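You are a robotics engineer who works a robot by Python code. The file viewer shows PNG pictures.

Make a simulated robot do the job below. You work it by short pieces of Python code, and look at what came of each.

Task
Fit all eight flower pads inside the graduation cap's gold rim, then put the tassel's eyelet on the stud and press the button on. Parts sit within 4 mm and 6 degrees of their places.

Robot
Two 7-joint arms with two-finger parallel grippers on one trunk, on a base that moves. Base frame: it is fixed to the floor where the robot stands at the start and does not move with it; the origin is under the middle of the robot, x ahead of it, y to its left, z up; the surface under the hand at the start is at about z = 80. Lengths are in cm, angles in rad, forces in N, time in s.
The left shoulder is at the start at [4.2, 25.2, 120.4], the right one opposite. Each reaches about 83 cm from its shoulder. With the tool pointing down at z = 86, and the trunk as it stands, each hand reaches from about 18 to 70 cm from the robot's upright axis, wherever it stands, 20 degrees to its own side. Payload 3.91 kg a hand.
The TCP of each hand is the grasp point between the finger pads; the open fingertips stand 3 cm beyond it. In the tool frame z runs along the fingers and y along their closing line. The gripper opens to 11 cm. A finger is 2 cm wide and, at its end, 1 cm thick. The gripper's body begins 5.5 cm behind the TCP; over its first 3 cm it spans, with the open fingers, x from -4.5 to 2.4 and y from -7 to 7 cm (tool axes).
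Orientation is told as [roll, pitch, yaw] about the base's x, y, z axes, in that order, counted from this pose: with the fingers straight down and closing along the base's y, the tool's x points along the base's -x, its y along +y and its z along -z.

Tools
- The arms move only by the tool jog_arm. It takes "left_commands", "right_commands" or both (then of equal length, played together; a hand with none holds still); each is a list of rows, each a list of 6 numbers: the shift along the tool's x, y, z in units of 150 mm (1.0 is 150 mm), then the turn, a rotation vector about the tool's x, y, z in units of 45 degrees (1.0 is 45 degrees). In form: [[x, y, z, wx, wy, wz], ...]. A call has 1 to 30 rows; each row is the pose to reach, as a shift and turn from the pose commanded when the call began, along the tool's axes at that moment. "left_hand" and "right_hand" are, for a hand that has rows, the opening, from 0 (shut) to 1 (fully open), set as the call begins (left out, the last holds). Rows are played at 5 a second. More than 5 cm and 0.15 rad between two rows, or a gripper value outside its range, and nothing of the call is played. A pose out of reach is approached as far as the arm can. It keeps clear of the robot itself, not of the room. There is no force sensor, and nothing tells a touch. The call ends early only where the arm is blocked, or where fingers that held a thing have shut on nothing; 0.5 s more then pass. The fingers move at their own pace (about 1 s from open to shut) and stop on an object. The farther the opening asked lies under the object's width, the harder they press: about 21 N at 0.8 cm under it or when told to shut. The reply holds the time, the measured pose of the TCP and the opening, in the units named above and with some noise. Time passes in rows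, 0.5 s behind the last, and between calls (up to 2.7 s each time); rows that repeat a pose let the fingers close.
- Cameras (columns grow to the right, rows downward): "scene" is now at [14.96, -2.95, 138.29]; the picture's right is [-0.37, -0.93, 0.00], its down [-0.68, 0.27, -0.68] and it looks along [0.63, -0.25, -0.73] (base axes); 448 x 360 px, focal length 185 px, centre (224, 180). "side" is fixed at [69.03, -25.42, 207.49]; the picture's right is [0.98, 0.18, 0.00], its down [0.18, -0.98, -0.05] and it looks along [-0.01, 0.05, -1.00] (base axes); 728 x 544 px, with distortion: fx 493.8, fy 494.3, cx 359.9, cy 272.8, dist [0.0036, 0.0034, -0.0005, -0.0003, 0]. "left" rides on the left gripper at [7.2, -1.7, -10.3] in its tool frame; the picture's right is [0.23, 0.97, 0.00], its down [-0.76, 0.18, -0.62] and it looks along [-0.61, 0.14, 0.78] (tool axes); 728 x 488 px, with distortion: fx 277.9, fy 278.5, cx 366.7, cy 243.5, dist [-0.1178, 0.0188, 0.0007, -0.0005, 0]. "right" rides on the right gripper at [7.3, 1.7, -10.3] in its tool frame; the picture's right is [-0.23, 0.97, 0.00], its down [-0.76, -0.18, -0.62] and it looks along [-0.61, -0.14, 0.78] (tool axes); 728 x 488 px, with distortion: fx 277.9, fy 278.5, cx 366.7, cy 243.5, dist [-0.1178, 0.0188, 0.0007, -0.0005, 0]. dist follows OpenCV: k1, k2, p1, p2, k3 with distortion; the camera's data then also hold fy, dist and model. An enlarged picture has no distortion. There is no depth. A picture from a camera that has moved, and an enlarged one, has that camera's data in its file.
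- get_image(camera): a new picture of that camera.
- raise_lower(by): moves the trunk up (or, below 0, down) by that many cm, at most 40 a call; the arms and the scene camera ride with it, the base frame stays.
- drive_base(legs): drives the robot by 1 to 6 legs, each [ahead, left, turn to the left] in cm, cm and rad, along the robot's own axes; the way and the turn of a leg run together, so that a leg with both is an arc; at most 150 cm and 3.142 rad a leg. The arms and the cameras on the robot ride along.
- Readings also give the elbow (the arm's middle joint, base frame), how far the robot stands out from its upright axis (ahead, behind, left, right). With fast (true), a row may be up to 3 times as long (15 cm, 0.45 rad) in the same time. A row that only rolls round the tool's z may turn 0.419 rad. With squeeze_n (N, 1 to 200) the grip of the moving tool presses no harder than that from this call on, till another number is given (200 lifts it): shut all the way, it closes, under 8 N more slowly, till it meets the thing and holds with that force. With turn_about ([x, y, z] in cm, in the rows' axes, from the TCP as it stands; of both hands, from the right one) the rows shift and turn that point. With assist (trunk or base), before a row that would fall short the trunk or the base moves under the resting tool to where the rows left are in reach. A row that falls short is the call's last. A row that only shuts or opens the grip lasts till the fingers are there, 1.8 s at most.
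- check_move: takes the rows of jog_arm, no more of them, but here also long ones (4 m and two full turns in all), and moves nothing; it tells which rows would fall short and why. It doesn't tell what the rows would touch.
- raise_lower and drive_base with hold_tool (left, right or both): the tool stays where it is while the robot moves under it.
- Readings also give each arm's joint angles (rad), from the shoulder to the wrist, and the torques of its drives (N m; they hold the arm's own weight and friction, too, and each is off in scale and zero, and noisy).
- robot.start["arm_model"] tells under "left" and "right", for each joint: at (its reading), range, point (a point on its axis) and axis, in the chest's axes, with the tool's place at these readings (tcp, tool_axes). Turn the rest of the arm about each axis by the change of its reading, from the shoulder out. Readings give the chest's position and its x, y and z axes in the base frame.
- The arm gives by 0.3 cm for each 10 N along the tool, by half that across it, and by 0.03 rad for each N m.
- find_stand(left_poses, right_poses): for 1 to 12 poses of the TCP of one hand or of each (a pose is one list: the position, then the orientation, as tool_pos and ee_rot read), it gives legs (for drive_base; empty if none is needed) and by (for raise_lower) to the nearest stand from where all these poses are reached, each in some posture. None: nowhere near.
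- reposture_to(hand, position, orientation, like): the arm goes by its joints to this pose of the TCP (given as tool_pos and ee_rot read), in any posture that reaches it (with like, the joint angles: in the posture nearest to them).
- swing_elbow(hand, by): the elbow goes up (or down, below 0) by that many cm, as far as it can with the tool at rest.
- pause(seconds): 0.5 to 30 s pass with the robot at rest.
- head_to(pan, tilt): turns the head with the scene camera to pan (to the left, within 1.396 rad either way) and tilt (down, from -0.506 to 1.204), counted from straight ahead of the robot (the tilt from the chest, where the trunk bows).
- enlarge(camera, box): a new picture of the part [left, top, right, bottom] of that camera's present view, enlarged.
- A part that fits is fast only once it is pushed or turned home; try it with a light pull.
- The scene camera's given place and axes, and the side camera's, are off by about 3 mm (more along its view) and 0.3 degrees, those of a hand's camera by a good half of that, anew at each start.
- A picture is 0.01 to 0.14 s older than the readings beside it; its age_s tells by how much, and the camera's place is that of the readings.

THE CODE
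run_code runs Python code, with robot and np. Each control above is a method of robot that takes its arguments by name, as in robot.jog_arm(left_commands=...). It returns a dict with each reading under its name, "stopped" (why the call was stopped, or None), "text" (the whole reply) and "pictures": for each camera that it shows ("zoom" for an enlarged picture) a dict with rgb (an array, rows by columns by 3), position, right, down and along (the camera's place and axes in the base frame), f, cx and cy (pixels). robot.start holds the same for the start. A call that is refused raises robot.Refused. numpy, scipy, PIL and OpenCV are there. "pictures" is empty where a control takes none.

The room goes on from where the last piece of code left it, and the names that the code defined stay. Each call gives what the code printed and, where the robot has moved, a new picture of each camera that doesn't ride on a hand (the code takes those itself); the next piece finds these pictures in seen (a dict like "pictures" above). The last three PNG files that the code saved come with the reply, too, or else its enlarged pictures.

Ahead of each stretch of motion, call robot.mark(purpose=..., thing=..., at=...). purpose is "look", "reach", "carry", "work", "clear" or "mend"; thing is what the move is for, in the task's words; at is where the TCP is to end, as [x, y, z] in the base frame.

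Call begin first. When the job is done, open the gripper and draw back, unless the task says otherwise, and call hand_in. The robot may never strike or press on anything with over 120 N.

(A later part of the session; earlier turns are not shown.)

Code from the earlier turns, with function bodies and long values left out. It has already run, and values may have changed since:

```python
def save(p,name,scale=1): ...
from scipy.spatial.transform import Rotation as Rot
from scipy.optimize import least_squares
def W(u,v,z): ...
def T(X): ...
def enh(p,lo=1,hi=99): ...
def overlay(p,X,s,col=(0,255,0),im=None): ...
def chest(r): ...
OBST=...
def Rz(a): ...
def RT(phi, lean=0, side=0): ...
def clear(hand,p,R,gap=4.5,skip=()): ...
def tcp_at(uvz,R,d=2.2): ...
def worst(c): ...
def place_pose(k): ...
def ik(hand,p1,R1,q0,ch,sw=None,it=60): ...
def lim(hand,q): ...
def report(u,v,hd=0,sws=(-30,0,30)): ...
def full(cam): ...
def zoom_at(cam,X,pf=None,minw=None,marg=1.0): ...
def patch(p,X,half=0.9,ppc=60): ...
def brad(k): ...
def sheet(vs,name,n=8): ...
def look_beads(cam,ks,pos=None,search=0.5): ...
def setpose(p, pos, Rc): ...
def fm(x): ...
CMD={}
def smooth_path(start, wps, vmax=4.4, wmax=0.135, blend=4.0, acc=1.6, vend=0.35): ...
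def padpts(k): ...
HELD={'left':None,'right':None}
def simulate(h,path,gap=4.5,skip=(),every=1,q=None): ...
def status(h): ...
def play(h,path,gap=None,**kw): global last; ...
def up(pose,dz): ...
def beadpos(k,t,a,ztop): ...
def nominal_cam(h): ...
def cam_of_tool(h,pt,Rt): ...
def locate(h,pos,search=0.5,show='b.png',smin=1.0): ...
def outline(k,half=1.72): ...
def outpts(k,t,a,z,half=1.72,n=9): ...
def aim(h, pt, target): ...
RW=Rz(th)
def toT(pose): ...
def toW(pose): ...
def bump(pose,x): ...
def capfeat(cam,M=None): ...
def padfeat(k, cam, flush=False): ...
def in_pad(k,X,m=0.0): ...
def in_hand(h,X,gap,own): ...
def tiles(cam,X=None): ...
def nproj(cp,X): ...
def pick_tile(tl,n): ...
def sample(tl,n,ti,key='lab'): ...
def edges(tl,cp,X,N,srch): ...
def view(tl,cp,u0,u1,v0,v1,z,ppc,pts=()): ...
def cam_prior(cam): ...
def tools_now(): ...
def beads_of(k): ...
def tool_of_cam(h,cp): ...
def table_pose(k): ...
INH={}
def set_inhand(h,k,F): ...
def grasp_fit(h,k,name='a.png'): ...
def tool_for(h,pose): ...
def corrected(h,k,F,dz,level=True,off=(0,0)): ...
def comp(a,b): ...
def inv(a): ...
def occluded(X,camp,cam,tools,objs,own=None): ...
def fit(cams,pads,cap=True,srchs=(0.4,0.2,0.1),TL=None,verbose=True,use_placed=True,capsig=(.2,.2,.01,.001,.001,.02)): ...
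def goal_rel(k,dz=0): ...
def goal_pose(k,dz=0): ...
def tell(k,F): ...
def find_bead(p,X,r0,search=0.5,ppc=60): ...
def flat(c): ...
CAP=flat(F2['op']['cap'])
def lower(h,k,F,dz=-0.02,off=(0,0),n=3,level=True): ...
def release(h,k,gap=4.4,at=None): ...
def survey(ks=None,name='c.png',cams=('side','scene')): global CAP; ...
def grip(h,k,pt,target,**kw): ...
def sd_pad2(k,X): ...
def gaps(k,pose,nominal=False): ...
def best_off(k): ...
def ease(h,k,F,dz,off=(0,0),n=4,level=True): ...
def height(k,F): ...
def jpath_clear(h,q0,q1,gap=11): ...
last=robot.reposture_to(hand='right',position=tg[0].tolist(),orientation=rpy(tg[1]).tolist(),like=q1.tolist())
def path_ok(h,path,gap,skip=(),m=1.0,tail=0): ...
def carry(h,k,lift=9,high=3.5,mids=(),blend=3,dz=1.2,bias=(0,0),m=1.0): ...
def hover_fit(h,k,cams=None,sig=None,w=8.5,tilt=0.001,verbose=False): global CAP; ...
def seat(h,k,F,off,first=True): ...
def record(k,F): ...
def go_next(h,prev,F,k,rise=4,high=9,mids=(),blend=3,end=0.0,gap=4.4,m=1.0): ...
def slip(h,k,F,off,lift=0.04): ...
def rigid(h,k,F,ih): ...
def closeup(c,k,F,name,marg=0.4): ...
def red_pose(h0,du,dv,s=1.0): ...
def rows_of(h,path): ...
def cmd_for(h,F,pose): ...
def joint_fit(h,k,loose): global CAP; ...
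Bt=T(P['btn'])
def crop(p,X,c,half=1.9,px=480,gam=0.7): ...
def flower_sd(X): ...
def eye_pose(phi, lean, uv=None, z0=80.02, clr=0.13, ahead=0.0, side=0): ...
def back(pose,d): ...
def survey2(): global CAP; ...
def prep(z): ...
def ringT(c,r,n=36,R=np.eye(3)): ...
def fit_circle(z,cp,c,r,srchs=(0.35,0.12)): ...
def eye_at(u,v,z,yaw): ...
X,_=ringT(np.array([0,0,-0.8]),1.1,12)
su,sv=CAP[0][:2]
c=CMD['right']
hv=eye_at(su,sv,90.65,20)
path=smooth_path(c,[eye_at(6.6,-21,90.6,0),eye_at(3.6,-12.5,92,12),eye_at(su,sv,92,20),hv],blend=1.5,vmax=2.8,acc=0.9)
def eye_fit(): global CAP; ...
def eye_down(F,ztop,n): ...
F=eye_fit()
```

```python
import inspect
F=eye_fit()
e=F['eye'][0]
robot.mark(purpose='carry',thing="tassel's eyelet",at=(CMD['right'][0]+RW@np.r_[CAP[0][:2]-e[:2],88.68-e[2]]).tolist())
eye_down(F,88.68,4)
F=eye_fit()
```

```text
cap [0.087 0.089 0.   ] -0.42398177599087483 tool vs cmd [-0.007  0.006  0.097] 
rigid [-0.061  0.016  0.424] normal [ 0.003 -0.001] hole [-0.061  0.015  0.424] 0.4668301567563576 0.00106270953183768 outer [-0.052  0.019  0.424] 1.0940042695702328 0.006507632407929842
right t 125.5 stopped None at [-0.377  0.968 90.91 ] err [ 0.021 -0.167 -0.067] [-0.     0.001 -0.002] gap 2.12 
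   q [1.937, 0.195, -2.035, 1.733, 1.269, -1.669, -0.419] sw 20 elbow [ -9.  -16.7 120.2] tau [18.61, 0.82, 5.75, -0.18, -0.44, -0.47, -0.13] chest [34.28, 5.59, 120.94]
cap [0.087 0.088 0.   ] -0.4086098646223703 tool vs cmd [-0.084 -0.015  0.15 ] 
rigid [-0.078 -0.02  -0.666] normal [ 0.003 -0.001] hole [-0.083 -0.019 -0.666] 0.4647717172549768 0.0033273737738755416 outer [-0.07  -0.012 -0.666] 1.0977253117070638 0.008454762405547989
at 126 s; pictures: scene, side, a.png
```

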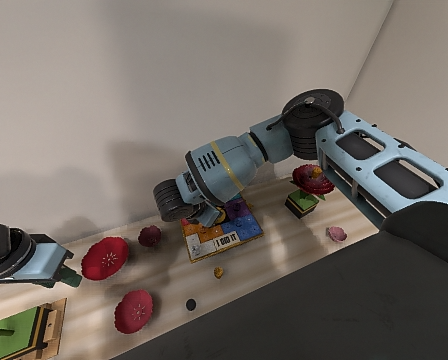

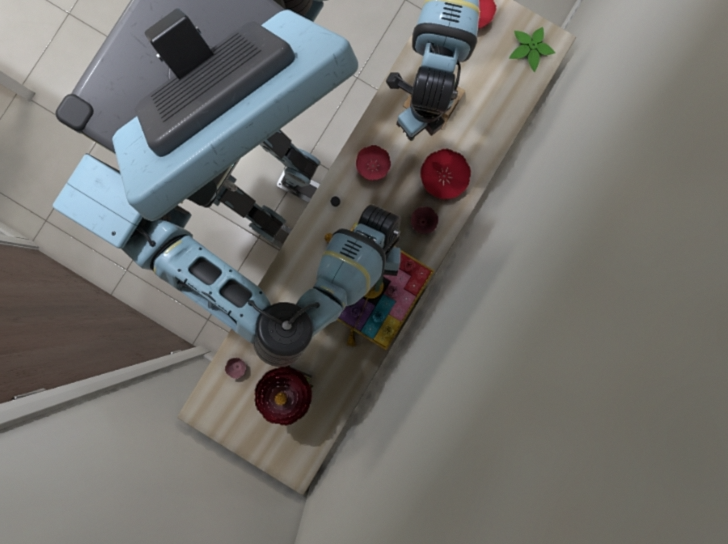

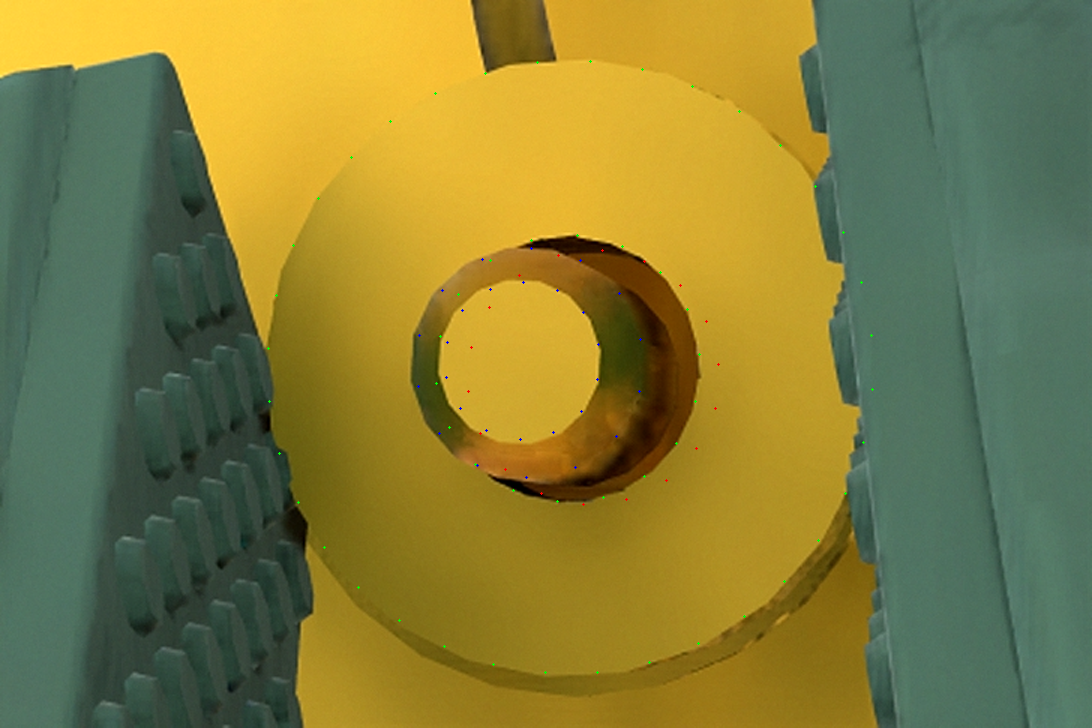

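```python
print(Bt, OBST.keys())
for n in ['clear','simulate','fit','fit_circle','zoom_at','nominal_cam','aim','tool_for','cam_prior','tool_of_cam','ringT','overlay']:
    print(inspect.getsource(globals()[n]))
S=CAP[0][:2]
for phi in range(-30,140,15):
    R=RT(phi,0)
    a=clear('right',tcp_at((S[0],S[1],88.85),R,3.0),R,4.4,('cap',))
    b=clear('right',tcp_at((Bt[0],Bt[1],80.25),R,3.0),R,4.4,('table','button'))
    q,e=ik('right',tcp_at((S[0],S[1],88.85),R,3.0),R,np.array(last['right_joint angles']),chest(last))
    q2,e2=ik('right',tcp_at((Bt[0],Bt[1],80.25),R,3.0),R,np.array(last['right_joint angles']),chest(last))
    print(phi,worst(a),worst(b),lim('right',q),lim('right',q2))
```

```text
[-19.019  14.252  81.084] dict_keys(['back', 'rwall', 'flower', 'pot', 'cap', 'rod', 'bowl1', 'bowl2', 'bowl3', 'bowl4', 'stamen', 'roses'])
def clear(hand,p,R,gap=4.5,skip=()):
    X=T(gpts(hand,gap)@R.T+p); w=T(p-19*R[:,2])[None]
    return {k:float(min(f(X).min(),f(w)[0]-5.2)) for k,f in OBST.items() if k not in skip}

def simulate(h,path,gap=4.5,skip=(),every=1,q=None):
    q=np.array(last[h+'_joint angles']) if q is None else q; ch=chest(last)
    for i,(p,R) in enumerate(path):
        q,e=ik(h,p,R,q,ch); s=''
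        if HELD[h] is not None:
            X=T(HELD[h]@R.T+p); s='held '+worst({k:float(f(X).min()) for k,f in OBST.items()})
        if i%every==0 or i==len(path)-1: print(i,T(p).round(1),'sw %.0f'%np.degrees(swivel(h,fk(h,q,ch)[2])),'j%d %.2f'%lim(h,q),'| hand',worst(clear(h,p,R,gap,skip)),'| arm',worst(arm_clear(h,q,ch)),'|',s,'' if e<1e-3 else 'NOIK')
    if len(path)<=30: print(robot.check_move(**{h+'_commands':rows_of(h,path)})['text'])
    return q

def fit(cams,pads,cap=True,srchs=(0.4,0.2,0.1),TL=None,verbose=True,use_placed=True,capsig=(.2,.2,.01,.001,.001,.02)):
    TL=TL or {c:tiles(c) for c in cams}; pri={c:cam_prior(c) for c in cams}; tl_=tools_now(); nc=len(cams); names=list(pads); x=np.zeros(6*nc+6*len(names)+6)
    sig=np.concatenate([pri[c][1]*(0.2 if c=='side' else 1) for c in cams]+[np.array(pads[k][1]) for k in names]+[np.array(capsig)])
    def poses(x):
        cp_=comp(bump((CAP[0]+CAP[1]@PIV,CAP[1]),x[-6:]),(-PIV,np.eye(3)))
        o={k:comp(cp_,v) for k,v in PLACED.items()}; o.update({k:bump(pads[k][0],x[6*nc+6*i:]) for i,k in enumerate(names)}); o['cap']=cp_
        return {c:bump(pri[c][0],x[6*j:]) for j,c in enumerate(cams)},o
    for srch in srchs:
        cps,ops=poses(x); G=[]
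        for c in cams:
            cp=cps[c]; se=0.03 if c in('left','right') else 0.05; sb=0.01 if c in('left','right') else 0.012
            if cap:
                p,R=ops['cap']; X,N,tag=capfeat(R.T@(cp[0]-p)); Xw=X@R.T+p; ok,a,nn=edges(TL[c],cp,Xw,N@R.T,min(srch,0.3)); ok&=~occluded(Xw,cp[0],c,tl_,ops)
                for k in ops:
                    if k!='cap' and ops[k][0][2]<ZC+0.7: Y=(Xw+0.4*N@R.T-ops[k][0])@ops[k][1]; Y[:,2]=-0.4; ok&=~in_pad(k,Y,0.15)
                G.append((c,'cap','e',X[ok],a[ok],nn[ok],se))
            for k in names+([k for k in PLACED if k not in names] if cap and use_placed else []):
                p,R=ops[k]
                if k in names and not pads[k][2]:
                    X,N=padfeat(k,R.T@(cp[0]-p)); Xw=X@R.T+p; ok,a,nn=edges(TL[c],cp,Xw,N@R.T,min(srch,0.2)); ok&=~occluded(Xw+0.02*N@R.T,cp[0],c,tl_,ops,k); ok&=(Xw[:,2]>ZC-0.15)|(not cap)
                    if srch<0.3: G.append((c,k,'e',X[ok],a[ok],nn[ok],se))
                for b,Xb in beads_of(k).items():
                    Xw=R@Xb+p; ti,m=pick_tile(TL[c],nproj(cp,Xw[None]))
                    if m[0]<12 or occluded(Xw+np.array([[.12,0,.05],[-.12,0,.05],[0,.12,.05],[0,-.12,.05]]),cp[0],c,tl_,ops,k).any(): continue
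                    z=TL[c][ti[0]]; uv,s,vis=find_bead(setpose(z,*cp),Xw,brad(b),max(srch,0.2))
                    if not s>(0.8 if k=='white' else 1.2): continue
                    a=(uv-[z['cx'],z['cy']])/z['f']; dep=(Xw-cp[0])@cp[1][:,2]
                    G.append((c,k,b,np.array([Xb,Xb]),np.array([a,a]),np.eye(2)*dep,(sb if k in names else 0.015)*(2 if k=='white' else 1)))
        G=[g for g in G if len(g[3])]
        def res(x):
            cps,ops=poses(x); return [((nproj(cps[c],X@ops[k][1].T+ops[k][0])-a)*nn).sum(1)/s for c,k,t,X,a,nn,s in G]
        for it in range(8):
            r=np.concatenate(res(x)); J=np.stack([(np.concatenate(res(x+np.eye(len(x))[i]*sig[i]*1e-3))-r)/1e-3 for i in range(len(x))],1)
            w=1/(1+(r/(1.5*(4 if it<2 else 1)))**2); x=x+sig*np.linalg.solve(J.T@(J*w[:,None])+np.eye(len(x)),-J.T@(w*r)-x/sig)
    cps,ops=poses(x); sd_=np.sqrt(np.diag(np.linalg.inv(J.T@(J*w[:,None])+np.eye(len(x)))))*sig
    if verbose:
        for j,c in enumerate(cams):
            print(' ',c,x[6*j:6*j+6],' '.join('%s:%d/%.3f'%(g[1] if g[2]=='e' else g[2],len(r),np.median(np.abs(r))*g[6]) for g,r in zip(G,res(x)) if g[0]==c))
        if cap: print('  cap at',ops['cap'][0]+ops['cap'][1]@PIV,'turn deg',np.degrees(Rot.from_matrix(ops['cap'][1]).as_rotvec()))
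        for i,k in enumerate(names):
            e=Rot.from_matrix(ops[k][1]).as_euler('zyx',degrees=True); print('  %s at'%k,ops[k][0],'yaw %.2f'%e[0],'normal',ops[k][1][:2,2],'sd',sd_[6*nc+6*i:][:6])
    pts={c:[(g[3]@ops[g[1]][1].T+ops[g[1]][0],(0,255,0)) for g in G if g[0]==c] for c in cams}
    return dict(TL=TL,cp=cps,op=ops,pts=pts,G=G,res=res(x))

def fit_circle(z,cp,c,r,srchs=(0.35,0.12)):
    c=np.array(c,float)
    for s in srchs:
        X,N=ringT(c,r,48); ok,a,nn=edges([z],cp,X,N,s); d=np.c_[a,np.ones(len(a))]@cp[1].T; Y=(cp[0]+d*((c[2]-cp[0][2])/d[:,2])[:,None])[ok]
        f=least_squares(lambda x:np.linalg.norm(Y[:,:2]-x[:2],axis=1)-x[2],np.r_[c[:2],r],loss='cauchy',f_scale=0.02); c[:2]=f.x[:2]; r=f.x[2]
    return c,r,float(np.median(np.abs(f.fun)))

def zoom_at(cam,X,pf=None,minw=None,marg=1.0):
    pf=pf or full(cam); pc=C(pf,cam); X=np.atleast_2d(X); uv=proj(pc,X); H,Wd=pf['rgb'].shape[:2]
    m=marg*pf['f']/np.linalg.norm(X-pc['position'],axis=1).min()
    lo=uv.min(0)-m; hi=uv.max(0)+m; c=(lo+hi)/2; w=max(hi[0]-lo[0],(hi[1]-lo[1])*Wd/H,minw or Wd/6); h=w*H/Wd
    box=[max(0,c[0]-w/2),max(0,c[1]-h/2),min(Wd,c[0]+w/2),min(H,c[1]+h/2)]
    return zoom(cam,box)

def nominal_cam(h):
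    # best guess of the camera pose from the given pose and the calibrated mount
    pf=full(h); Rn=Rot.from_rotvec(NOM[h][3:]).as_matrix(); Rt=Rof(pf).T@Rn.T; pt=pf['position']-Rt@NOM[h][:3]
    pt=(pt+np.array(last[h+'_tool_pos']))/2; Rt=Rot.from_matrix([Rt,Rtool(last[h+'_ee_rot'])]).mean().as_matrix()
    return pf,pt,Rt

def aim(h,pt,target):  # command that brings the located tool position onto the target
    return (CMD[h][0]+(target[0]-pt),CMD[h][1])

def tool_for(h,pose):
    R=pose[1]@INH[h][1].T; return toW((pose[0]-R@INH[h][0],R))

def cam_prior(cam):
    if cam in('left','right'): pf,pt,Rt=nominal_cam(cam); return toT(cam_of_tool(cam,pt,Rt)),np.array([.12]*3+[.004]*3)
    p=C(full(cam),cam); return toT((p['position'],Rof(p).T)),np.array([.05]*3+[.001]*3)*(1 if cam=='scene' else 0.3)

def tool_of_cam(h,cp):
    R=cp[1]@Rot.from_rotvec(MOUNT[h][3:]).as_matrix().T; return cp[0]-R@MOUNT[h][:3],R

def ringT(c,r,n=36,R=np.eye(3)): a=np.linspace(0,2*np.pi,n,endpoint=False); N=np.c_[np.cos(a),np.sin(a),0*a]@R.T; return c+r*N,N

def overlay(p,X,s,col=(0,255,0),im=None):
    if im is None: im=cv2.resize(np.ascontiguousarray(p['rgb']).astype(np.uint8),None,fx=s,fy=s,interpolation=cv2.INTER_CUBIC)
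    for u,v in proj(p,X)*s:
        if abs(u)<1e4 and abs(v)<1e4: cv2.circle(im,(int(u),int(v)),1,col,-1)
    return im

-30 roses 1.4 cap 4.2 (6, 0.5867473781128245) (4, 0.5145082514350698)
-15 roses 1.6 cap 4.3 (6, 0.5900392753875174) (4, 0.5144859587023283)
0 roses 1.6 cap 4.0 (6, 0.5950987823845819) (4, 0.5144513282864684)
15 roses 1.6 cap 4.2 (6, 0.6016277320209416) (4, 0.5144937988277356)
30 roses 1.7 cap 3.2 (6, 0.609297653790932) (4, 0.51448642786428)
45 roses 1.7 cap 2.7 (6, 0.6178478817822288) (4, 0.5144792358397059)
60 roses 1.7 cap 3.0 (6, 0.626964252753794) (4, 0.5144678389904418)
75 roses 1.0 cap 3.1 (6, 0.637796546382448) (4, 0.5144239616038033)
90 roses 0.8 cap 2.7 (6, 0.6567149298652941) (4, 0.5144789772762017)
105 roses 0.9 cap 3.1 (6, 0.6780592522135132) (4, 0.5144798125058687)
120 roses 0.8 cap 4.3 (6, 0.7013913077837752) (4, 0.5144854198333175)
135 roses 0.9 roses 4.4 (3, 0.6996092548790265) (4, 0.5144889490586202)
at 126 s; pictures: none, as the robot has not moved
```

```python
pl=full('left'); save(pl,'a.png',1.5)
z=zoom_at('left',W(Bt[0],Bt[1],80.6),marg=2.5,minw=60); save(z,'b.png',1)
pr=full('right'); save(pr,'c.png',1.5)
```

```text
at 126 s; pictures: a.png, b.png, c.png
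```

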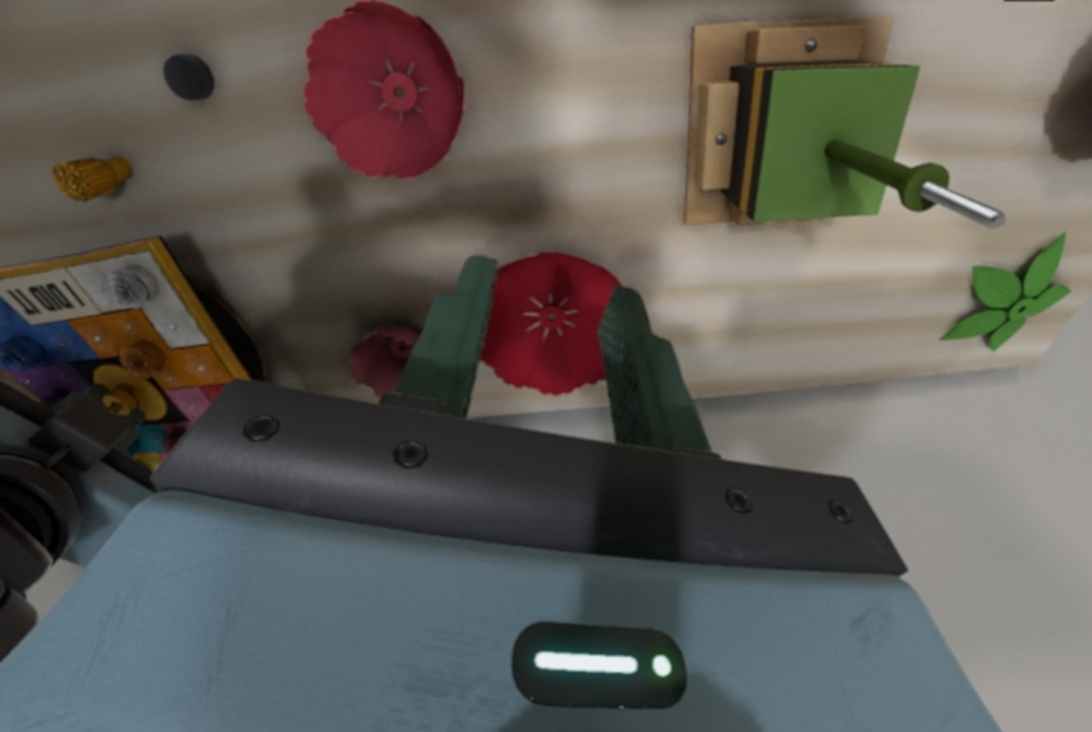

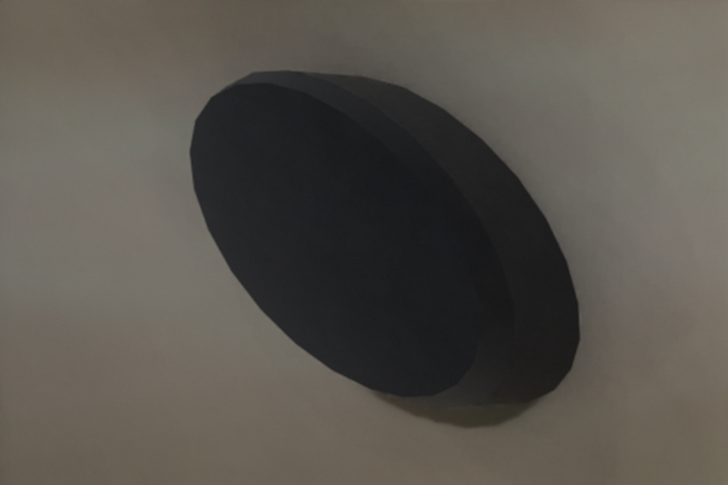

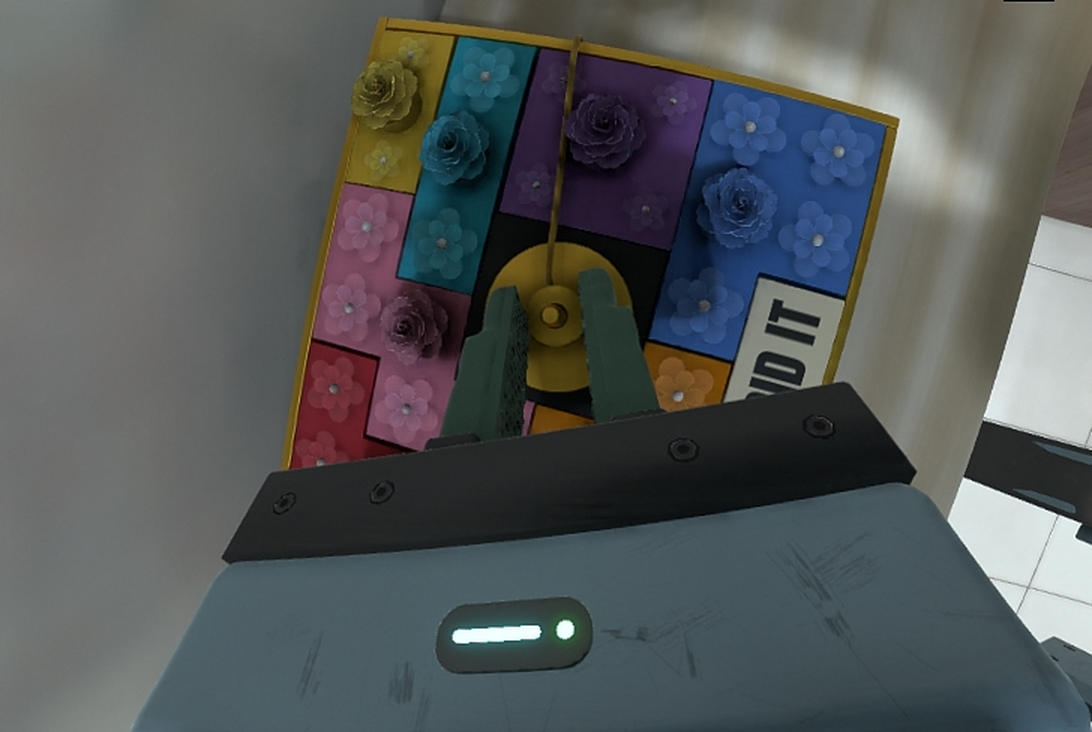

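```python
zl0=zoom_at('left',W(*CAP[0][:2],88.8),marg=2.5,minw=60); zl0['rgb']=enh(zl0,0.5,99.5); save(zl0,'a.png',1.3)
RB=RT(115,0)
gB=(tcp_at((Bt[0],Bt[1],80.15),RB,3.0),RB)
c=CMD['right']
w1=up(back(c,2.0),2.5)
w2=(tcp_at((-16.5,12.8,92.5),RT(115,-4),3.0),RT(115,-4))
w3=up(gB,7.5)
pathB=smooth_path(c,[w1,w2,w3,up(gB,2.2)],blend=3.0)
h_=HELD['right']; HELD['right']=None
simulate('right',pathB,4.0)
HELD['right']=h_
```

```text
0 [-0.5  1.4 92. ] sw 20 j6 0.32 | hand roses 1.1 | arm back 13.7 |  
1 [-1.2  2.3 94.2] sw 19 j6 0.29 | hand roses 2.7 | arm back 14.1 |  
2 [-4.2  4.4 95.2] sw 16 j6 0.31 | hand roses 2.7 | arm back 15.5 |  
3 [-7.6  6.8 95.3] sw 12 j6 0.35 | hand roses 3.1 | arm back 16.8 |  
4 [-11.1   9.2  95.4] sw 9 j6 0.40 | hand roses 2.8 | arm back 16.8 |  
5 [-14.6  11.6  95.4] sw 5 j4 0.44 | hand roses 3.7 | arm back 16.7 |  
6 [-17.6  13.5  93.5] sw 3 j4 0.41 | hand cap 5.1 | arm flower 16.1 |  
7 [-18.7  14.1  90.3] sw 2 j4 0.42 | hand cap 5.3 | arm flower 14.5 |  
8 [-19.   14.3  87.8] sw 1 j4 0.44 | hand cap 5.5 | arm flower 13.4 |  
9 [-19.   14.3  86.1] sw 1 j4 0.47 | hand cap 5.4 | arm roses 12.2 |  
10 [-19.   14.3  85.4] sw 1 j4 0.48 | hand cap 5.1 | arm roses 11.5 |  
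every row is in reach
at 126 s; pictures: scene, side, a.png
```

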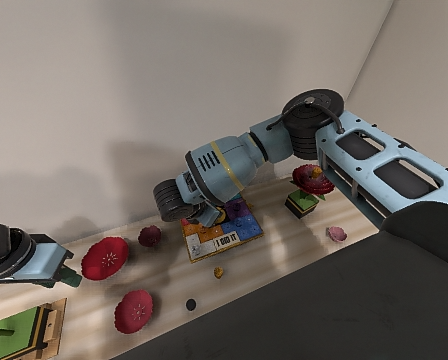

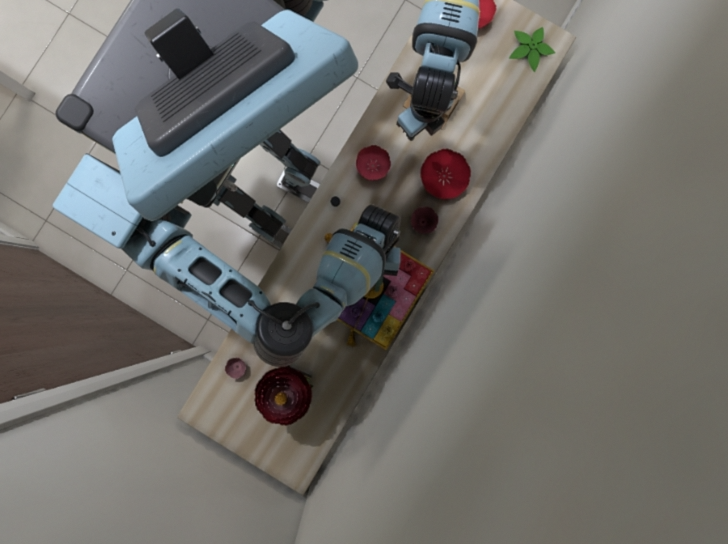

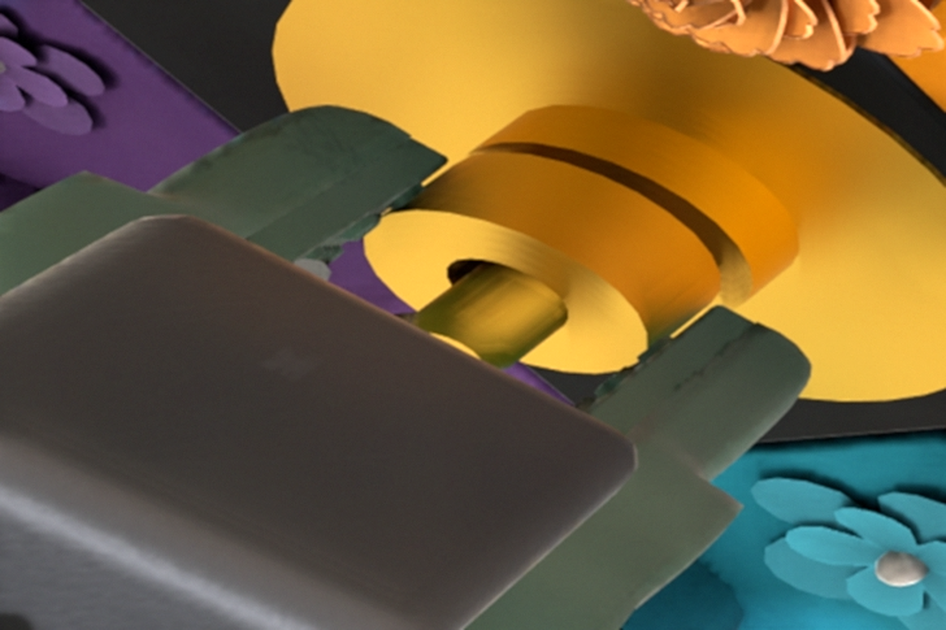

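```python
play('right',[up(CMD['right'],-0.12)])
c=CMD['right']; w1=up(back(c,2.0),2.5)
release('right',"tassel's eyelet",gap=4.0,at=w1[0])
zl0=zoom_at('left',W(*CAP[0][:2],88.8),marg=2.5,minw=60); zl0['rgb']=enh(zl0,0.5,99.5); save(zl0,'b.png',1.3)
F=eye_fit()
```

```text
right t 126.6 stopped None at [-0.403  1.119 90.92 ] err [-0.005 -0.017  0.063] [ 0.002  0.003 -0.008] gap 2.12 
   q [1.937, 0.195, -2.035, 1.731, 1.267, -1.667, -0.419] sw 20 elbow [ -9.  -16.7 120.2] tau [18.21, 0.42, 5.79, -0.4, -0.47, -0.52, -0.08] chest [34.27, 5.6, 120.94]
right t 127.5 stopped None at [-0.407  1.128 90.92 ] err [-0.009 -0.007  0.063] [ 0.004  0.002 -0.003] gap 4.01 
   q [1.937, 0.195, -2.035, 1.731, 1.267, -1.667, -0.419] sw 20 elbow [ -9.  -16.7 120.2] tau [18.23, 1.05, 5.93, -0.46, -0.38, -0.53, -0.13] chest [34.27, 5.6, 120.94]
cap [0.086 0.089 0.   ] -0.41874874026715625 tool vs cmd [-0.081 -0.02   0.168] 
rigid [-0.074 -0.026 -0.768] normal [ 0.003 -0.001] hole [-0.077 -0.028 -0.768] 0.4686063259837911 0.0014390585222841257 outer [-0.078 -0.027 -0.768] 1.0978034940755668 0.001582982903502117
at 128 s; pictures: scene, side, b.png, a.png
```

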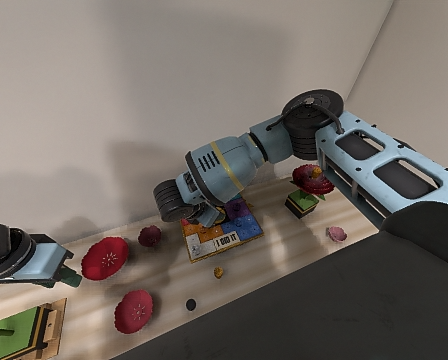

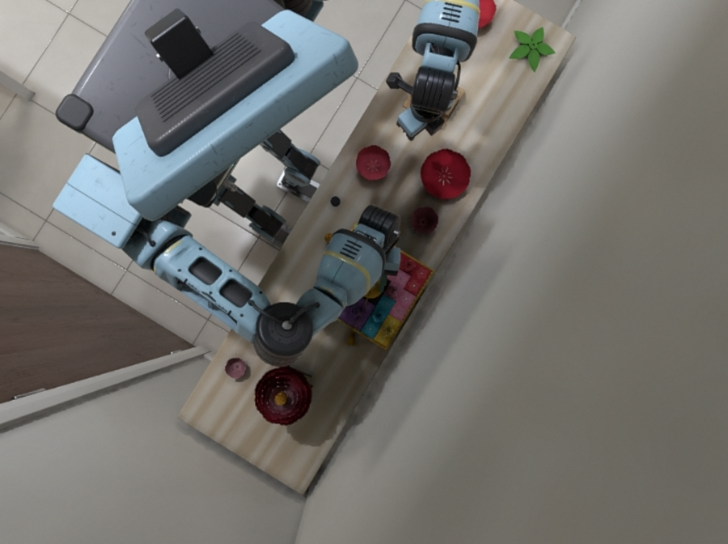

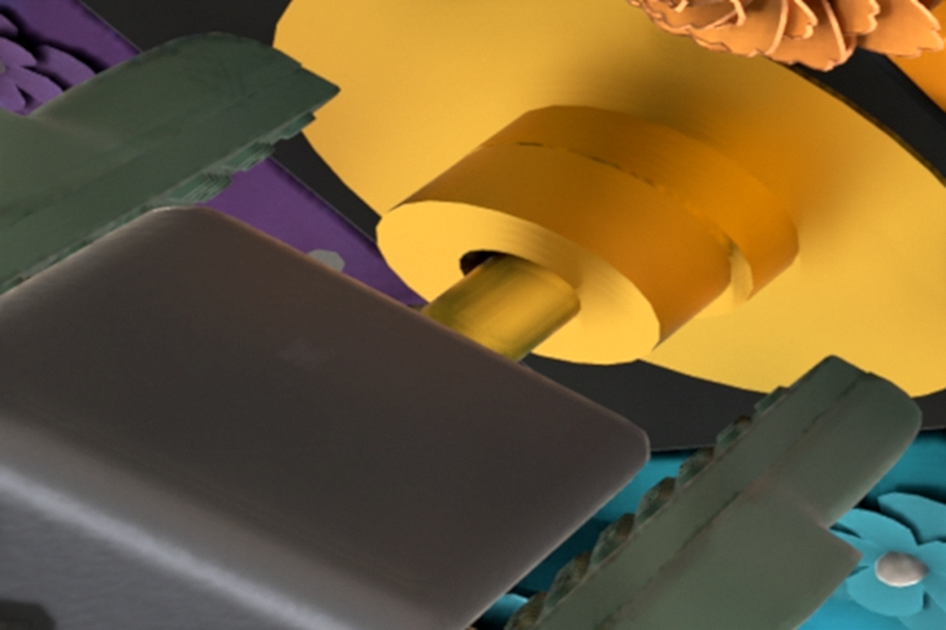

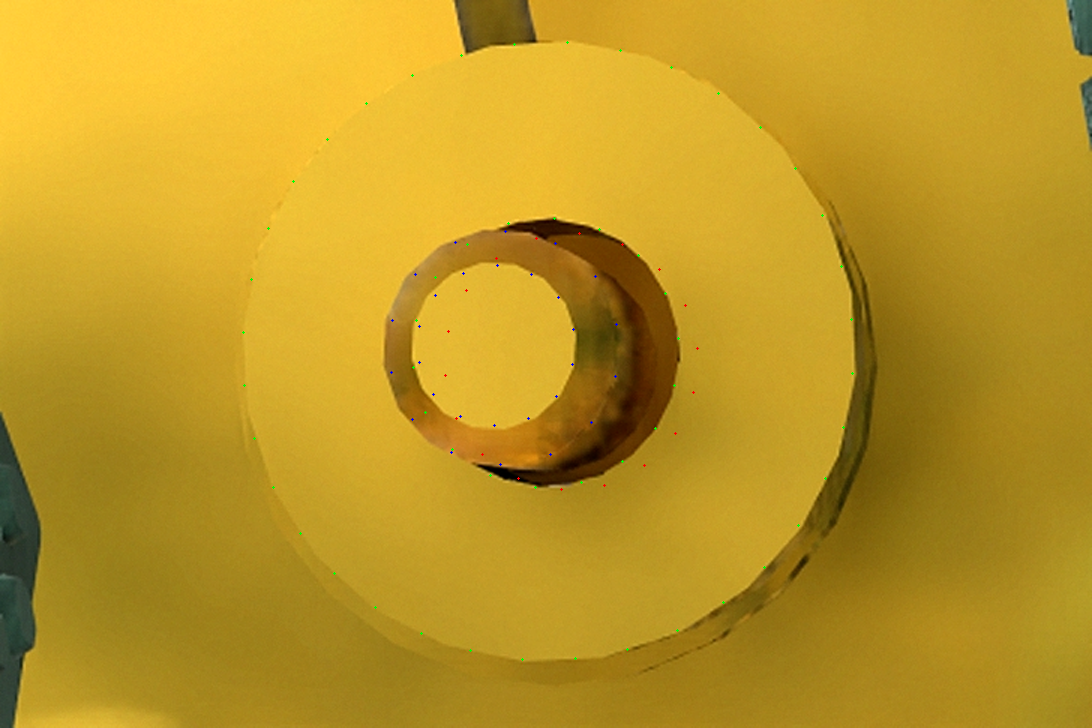

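```python
c=CMD['right']
pathB=smooth_path(c,[w1,w2,w3,up(gB,2.2)],blend=3.0)
if path_ok('right',pathB,4.0,m=0.9):
    robot.mark(purpose='reach',thing='button',at=gB[0].tolist())
    play('right',pathB)
    F=fit(['right','scene','side','left'],{},srchs=(0.3,0.15),capsig=(.1,.1,.008,.001,.001,.01))
    cp=F['cp']['right']; tp=tool_of_cam('right',cp); print('tool vs cmd',tp[0]-T(CMD['right'][0]),'z axis',tp[1][:,2])
    def show_btn(cam,cp,c,name,R=np.eye(3),s=1.4):
        z=zoom_at(cam,W(*(c+0.6*R[:,2])),marg=2.0,minw=60); z=setpose(z,*cp); z['rgb']=enh(z,0.5,99.0)
        im=overlay(z,ringT(c,1.3,48,R)[0],s,(255,0,0)); im=overlay(z,ringT(c+0.85*R[:,2],1.3,48,R)[0],s,(0,255,0),im); im=overlay(z,ringT(c+1.2*R[:,2],1.2,48,R)[0],s,(0,255,255),im); save(im,name)
    b0=np.r_[Bt[:2],80.02]
    show_btn('right',cp,b0,'a.png'); show_btn('left',F['cp']['left'],b0,'b.png'); save(full('right'),'c.png',1.3)
```

```text
rows 11 hand roses 1.1 arm roses 11.5 held - j6 0.30 sw 1 every row is in reach
right t 130.0 stopped None at [-19.195  14.334  85.34 ] err [-0.175  0.082 -0.01 ] [-0.004 -0.     0.003] gap 4.01 
   q [1.681, 0.127, -1.906, 2.035, 1.203, -1.36, -0.023] sw 1 elbow [ -9.8 -14.1 112. ] tau [15.26, -0.51, 6.24, 2.57, -0.26, -0.03, -0.14] chest [34.28, 5.58, 120.92]
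  right [ 0.     0.035  0.019  0.    -0.     0.   ] cap:4/0.001
  scene [ 0.01   0.003  0.005 -0.    -0.     0.   ] cap:30/0.011 pi_b3:2/0.013 red_b1:2/0.003 red_b2:2/0.010
  side [ 0. -0.  0. -0. -0. -0.] cap:133/0.006 pi_b1:2/0.006 pi_b2:2/0.002 pi_b3:2/0.001 pi_b4:2/0.007 cy_b1:2/0.004 cy_b2:2/0.005 blue_b1:2/0.005 pur_b1:2/0.006 pur_b2:2/0.004 pur_b3:2/0.007 pur_b4:2/0.005 wh_b1:2/0.009 wh_b2:2/0.006 ye_b1:2/0.011 ye_b2:2/0.009 or_b1:2/0.001 or_b2:2/0.002 or_b3:2/0.005 or_b4:2/0.001 red_b1:2/0.004 red_b2:2/0.007 red_b3:2/0.001
  left [-0.103  0.07  -0.051 -0.004  0.     0.003] cap:53/0.014 blue_b1:2/0.009 pur_b1:2/0.005 pur_b2:2/0.017 pur_b4:2/0.009 or_b1:2/0.002 or_b2:2/0.018 or_b3:2/0.031 or_b4:2/0.027
  cap at [ 0.09   0.089 87.188] turn deg [ 0.025  0.033 -0.408]
tool vs cmd [-0.158  0.099  0.07 ] z axis [ 0.001 -0.002 -1.   ]
at 130 s; pictures: scene, side, a.png, b.png, c.png
```

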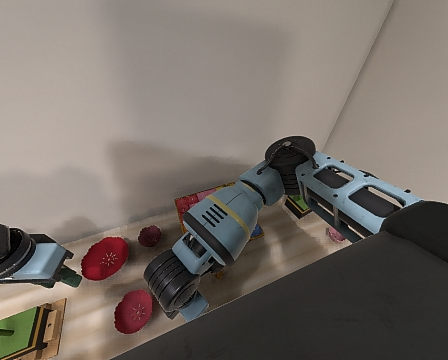

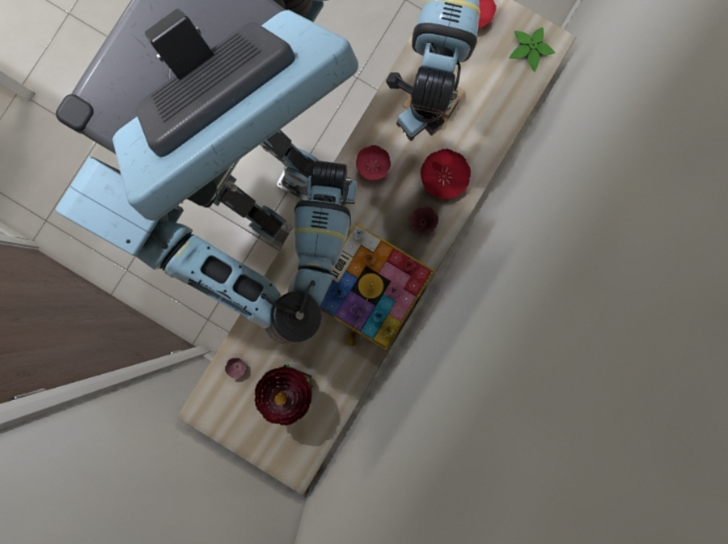

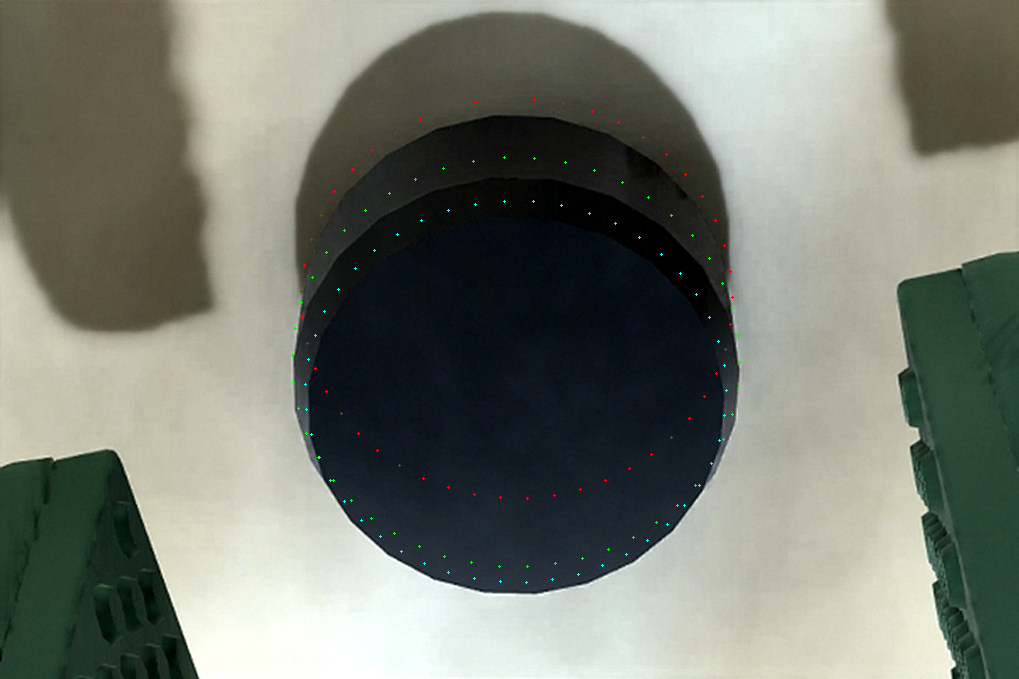

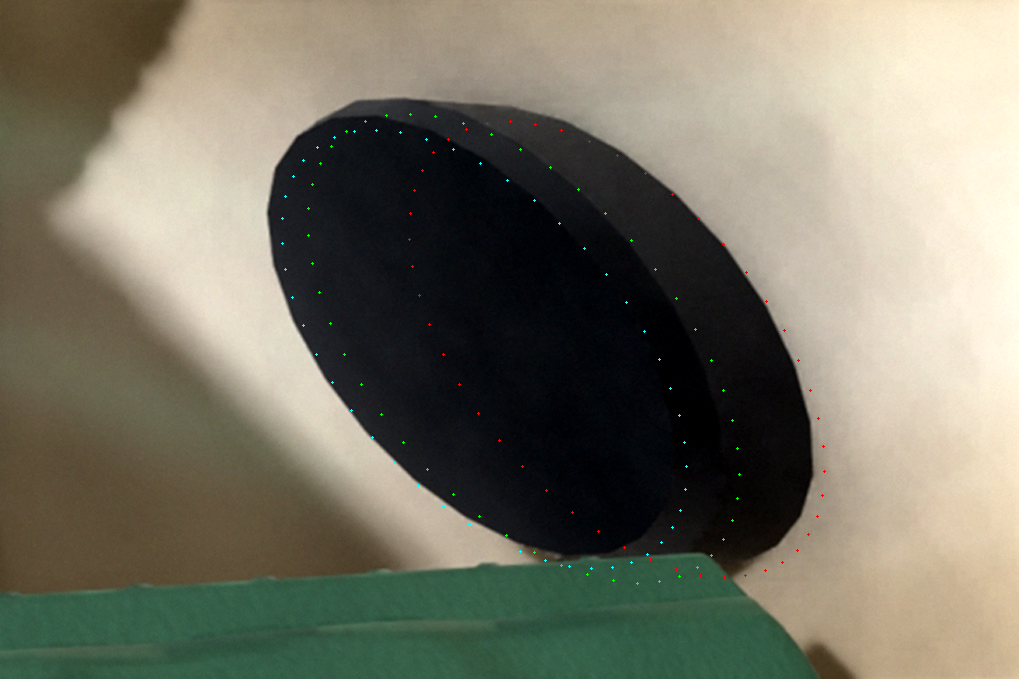

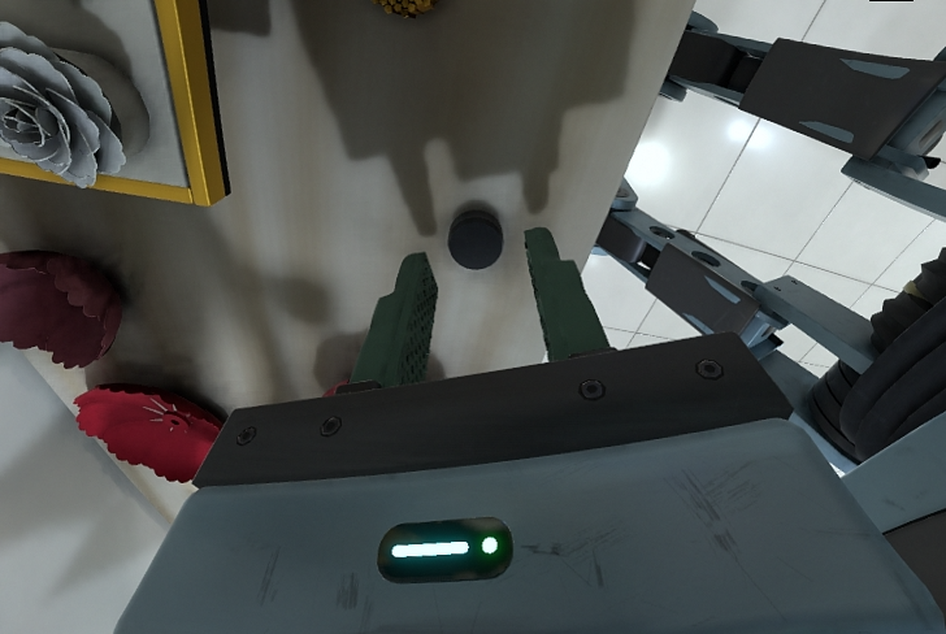

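```python
CPL=F['cp']['left']
BS=np.array([1.3,0.85,1.2,1.2]) # radius, shoulder height, top radius, top height
def btn_pts(sh,ring,ang):
    r=np.where(ring==2,sh[2],sh[0]); h=np.choose(ring,[0,sh[1],sh[3]]); return np.c_[r*np.cos(ang),r*np.sin(ang),h]
def btn_obs(z,cp,pose,sh,srch,mask=None):
    ang=np.tile(np.linspace(0,2*np.pi,72,endpoint=False),3); ring=np.repeat([0,1,2],72); N=np.c_[np.cos(ang),np.sin(ang),0*ang]; X=btn_pts(sh,ring,ang)
    v=pose[1].T@(cp[0]-pose[0])-X; vh=v[:,:2]/np.linalg.norm(v[:,:2],axis=1,keepdims=True); d=(vh*N[:,:2]).sum(1)
    use=((ring==0)&(d>0.45))|((ring==1)&(d>0.6))|((ring==2)&((d<-0.75)|(d>0.5)))
    Xw=X@pose[1].T+pose[0]; ok,a,nn=edges([z],cp,Xw,N@pose[1].T,srch); ok&=use
    if mask is not None: ok&=mask(Xw,cp)
    return ring[ok],ang[ok],a[ok],nn[ok]
def btn_zoom(cam,pose,marg=2.0):
    z=zoom_at(cam,W(*(pose[0]+0.6*pose[1][:,2])),marg=marg,minw=60); z['rgb']=(255*(z['rgb']/255.)**0.6).astype(np.uint8); return prep(z)
def btn_show(z,cp,pose,name,s=1.4,extra=None):
    z=setpose(dict(z),*cp); im=None; a=np.linspace(0,2*np.pi,48,endpoint=False)
    for k,col in enumerate([(255,0,0),(0,255,0),(0,255,255)]): im=overlay(z,btn_pts(BS,np.full(48,k),a)@pose[1].T+pose[0],s,col,im)
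    if extra is not None: im=overlay(z,extra,s,(0,0,255),im)
    save(im,name)
cps={'right':cp,'left':CPL}; Z={c:btn_zoom(c,(b0,np.eye(3))) for c in cps}; x=np.r_[0,0,0,0,BS]
for srch in (0.2,0.1,0.06):
    O={c:btn_obs(Z[c],cps[c],(b0+np.r_[x[2*j:2*j+2],0],np.eye(3)),x[4:],srch) for j,c in enumerate(cps)}
    f=least_squares(lambda x:np.concatenate([((nproj(cps[c],btn_pts(x[4:],O[c][0],O[c][1])+b0+np.r_[x[2*j:2*j+2],0])-O[c][2])*O[c][3]).sum(1) for j,c in enumerate(cps)]),x,loss='cauchy',f_scale=0.015); x=f.x
    print(x,np.median(np.abs(f.fun)),{c:np.bincount(O[c][0]) for c in O})
BS=x[4:].copy(); bR=b0+np.r_[x[:2],0]
btn_show(Z['right'],cp,(bR,np.eye(3)),'a.png'); btn_show(Z['left'],CPL,(b0+np.r_[x[2:4],0],np.eye(3)),'b.png')
print('button - tool',bR-tp[0])
```

```text
[-0.015  0.073 -0.079 -0.018  1.276  0.893  1.193  1.215] 0.0022896184454601898 {'right': array([22, 18, 40]), 'left': array([24, 15, 26])}
[-0.017  0.085 -0.082 -0.029  1.287  0.892  1.189  1.206] 0.002069021520102444 {'right': array([22, 18, 40]), 'left': array([24, 15, 27])}
[-0.017  0.084 -0.082 -0.028  1.286  0.892  1.189  1.208] 0.0018813799252266066 {'right': array([22, 18, 40]), 'left': array([24, 15, 27])}
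button - tool [ 0.141 -0.015 -5.4  ]
at 130 s; pictures: a.png, b.png
```

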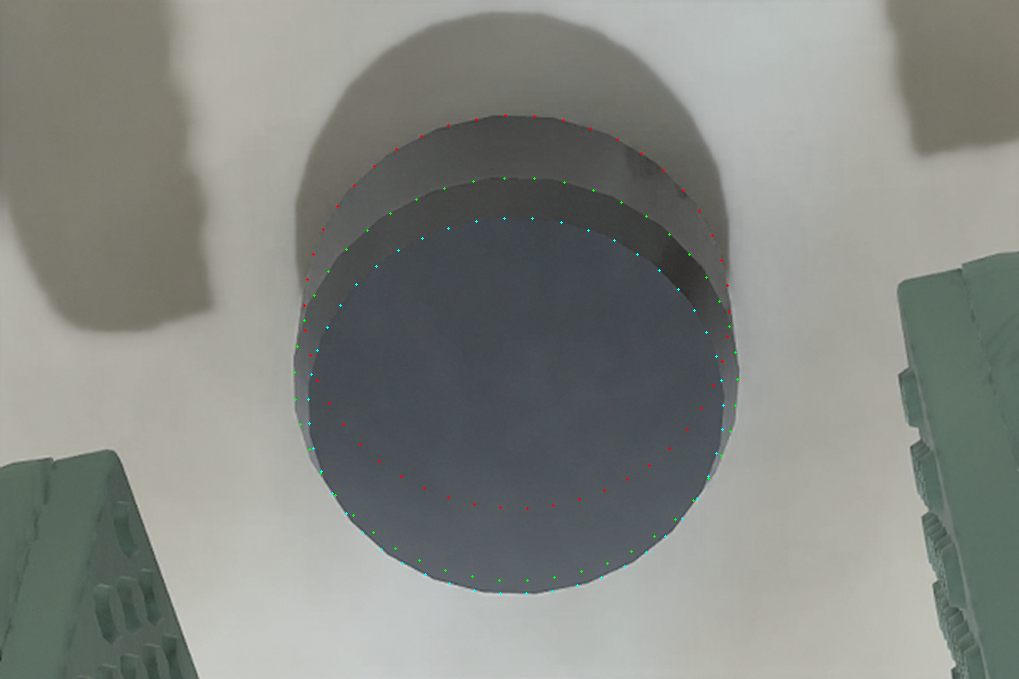

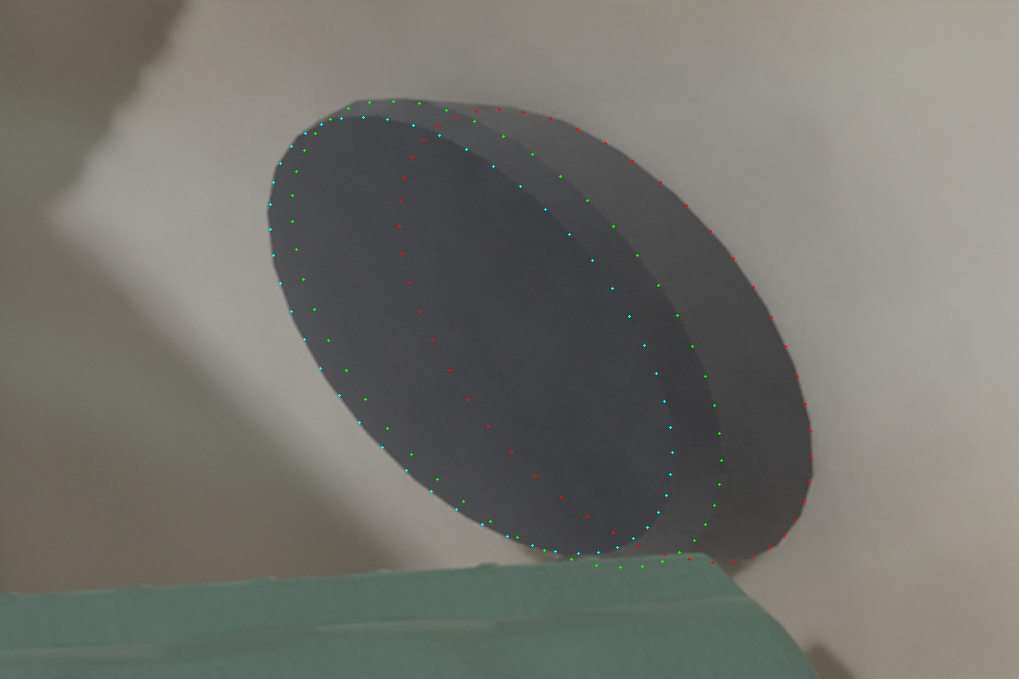

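```python
c=CMD['right']; g=(c[0]+RW@np.r_[(bR-tp[0])[:2],83.2-tp[0][2]],c[1])
play('right',smooth_path(c,[g]))
play('right',[CMD['right']],gap=1.3,squeeze_n=200)
def fmask(tp,gap):
    # edge points hidden by or touching the right fingers
    def m(Xw,cp):
        s=np.linspace(0,6,61)[None,:,None]; d=cp[0]-Xw; d/=np.linalg.norm(d,axis=1,keepdims=True); Y=(Xw[:,None]+s*d[:,None]-tp[0])@tp[1]
        return ~((np.abs(Y[...,0])<1.15)&(np.abs(Y[...,1])>gap/2-0.12)&(np.abs(Y[...,1])<gap/2+2)&(Y[...,2]<3.1)).any(1)
    return m
def btn_fit(cps,pose,tp,gap=2.55,srchs=(0.15,0.07),sig=(.15,.15,.15,.03,.03),wts={'right':0.01,'left':0.04,'scene':0.05,'side':0.08}):
    Z={c:btn_zoom(c,pose) for c in cps}; x=np.zeros(5); sig=np.array(sig)
    for srch in srchs:
        O={c:btn_obs(Z[c],cps[c],bump(pose,np.r_[x,0]),BS,srch,fmask(tp,gap)) for c in cps}
        def res(x):
            p,R=bump(pose,np.r_[x,0]); return [((nproj(cps[c],btn_pts(BS,O[c][0],O[c][1])@R.T+p)-O[c][2])*O[c][3]).sum(1)/wts[c] for c in cps]
        f=least_squares(lambda x:np.concatenate(res(x)+[x/sig]),x,loss='cauchy',f_scale=1.5); x=f.x
    p=bump(pose,np.r_[x,0]); print('  button',p[0],'normal',p[1][:2,2],{c:(len(r),round(float(np.median(np.abs(r))*wts[c]),4)) for c,r in zip(cps,res(x)) if len(r)})
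    return p,Z
cp=cam_prior('right')[0]; tp=tool_of_cam('right',cp); print('tool',tp[0],tp[1][:,2])
bp,Z=btn_fit({'right':cp},(bR,np.eye(3)),tp); btn_show(Z['right'],cp,bp,'a.png')
INH['right']=comp(inv(tp),bp); print('in hand',INH['right'][0],INH['right'][1][:,2])
bl,Z=btn_fit({'left':CPL},bp,tp); btn_show(Z['left'],CPL,bl,'b.png')
```

```text
right t 131.0 stopped None at [-18.937  14.166  83.29 ] err [-0.059 -0.072  0.16 ] [-0.002 -0.002  0.003] gap 4.01 
   q [1.642, 0.126, -1.939, 1.995, 1.157, -1.33, -0.04] sw 1 elbow [-10.1 -14.2 110.7] tau [14.01, -0.23, 5.94, 1.9, -0.23, 0.08, -0.07] chest [34.28, 5.59, 120.92]
right t 131.6 stopped None at [-18.946  14.162  83.27 ] err [-0.068 -0.076  0.14 ] [-0.002 -0.002  0.003] gap 2.52 
   q [1.642, 0.126, -1.941, 1.993, 1.157, -1.33, -0.04] sw 1 elbow [-10.1 -14.2 110.7] tau [14.66, -0.54, 5.86, 2.68, -0.24, -0.06, -0.1] chest [34.28, 5.59, 120.92]
tool [-18.949  14.151  83.302] [ 0.003 -0.001 -1.   ]
  button [-18.966  14.196  80.175] normal [-0.007 -0.002] {'right': (77, 0.0006)}
in hand [-0.054  0.002  3.128] [ 0.001  0.005 -1.   ]
  button [-19.042  14.285  80.096] normal [-0.004 -0.004] {'left': (42, 0.0026)}
at 132 s; pictures: scene, side, a.png, b.png
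```

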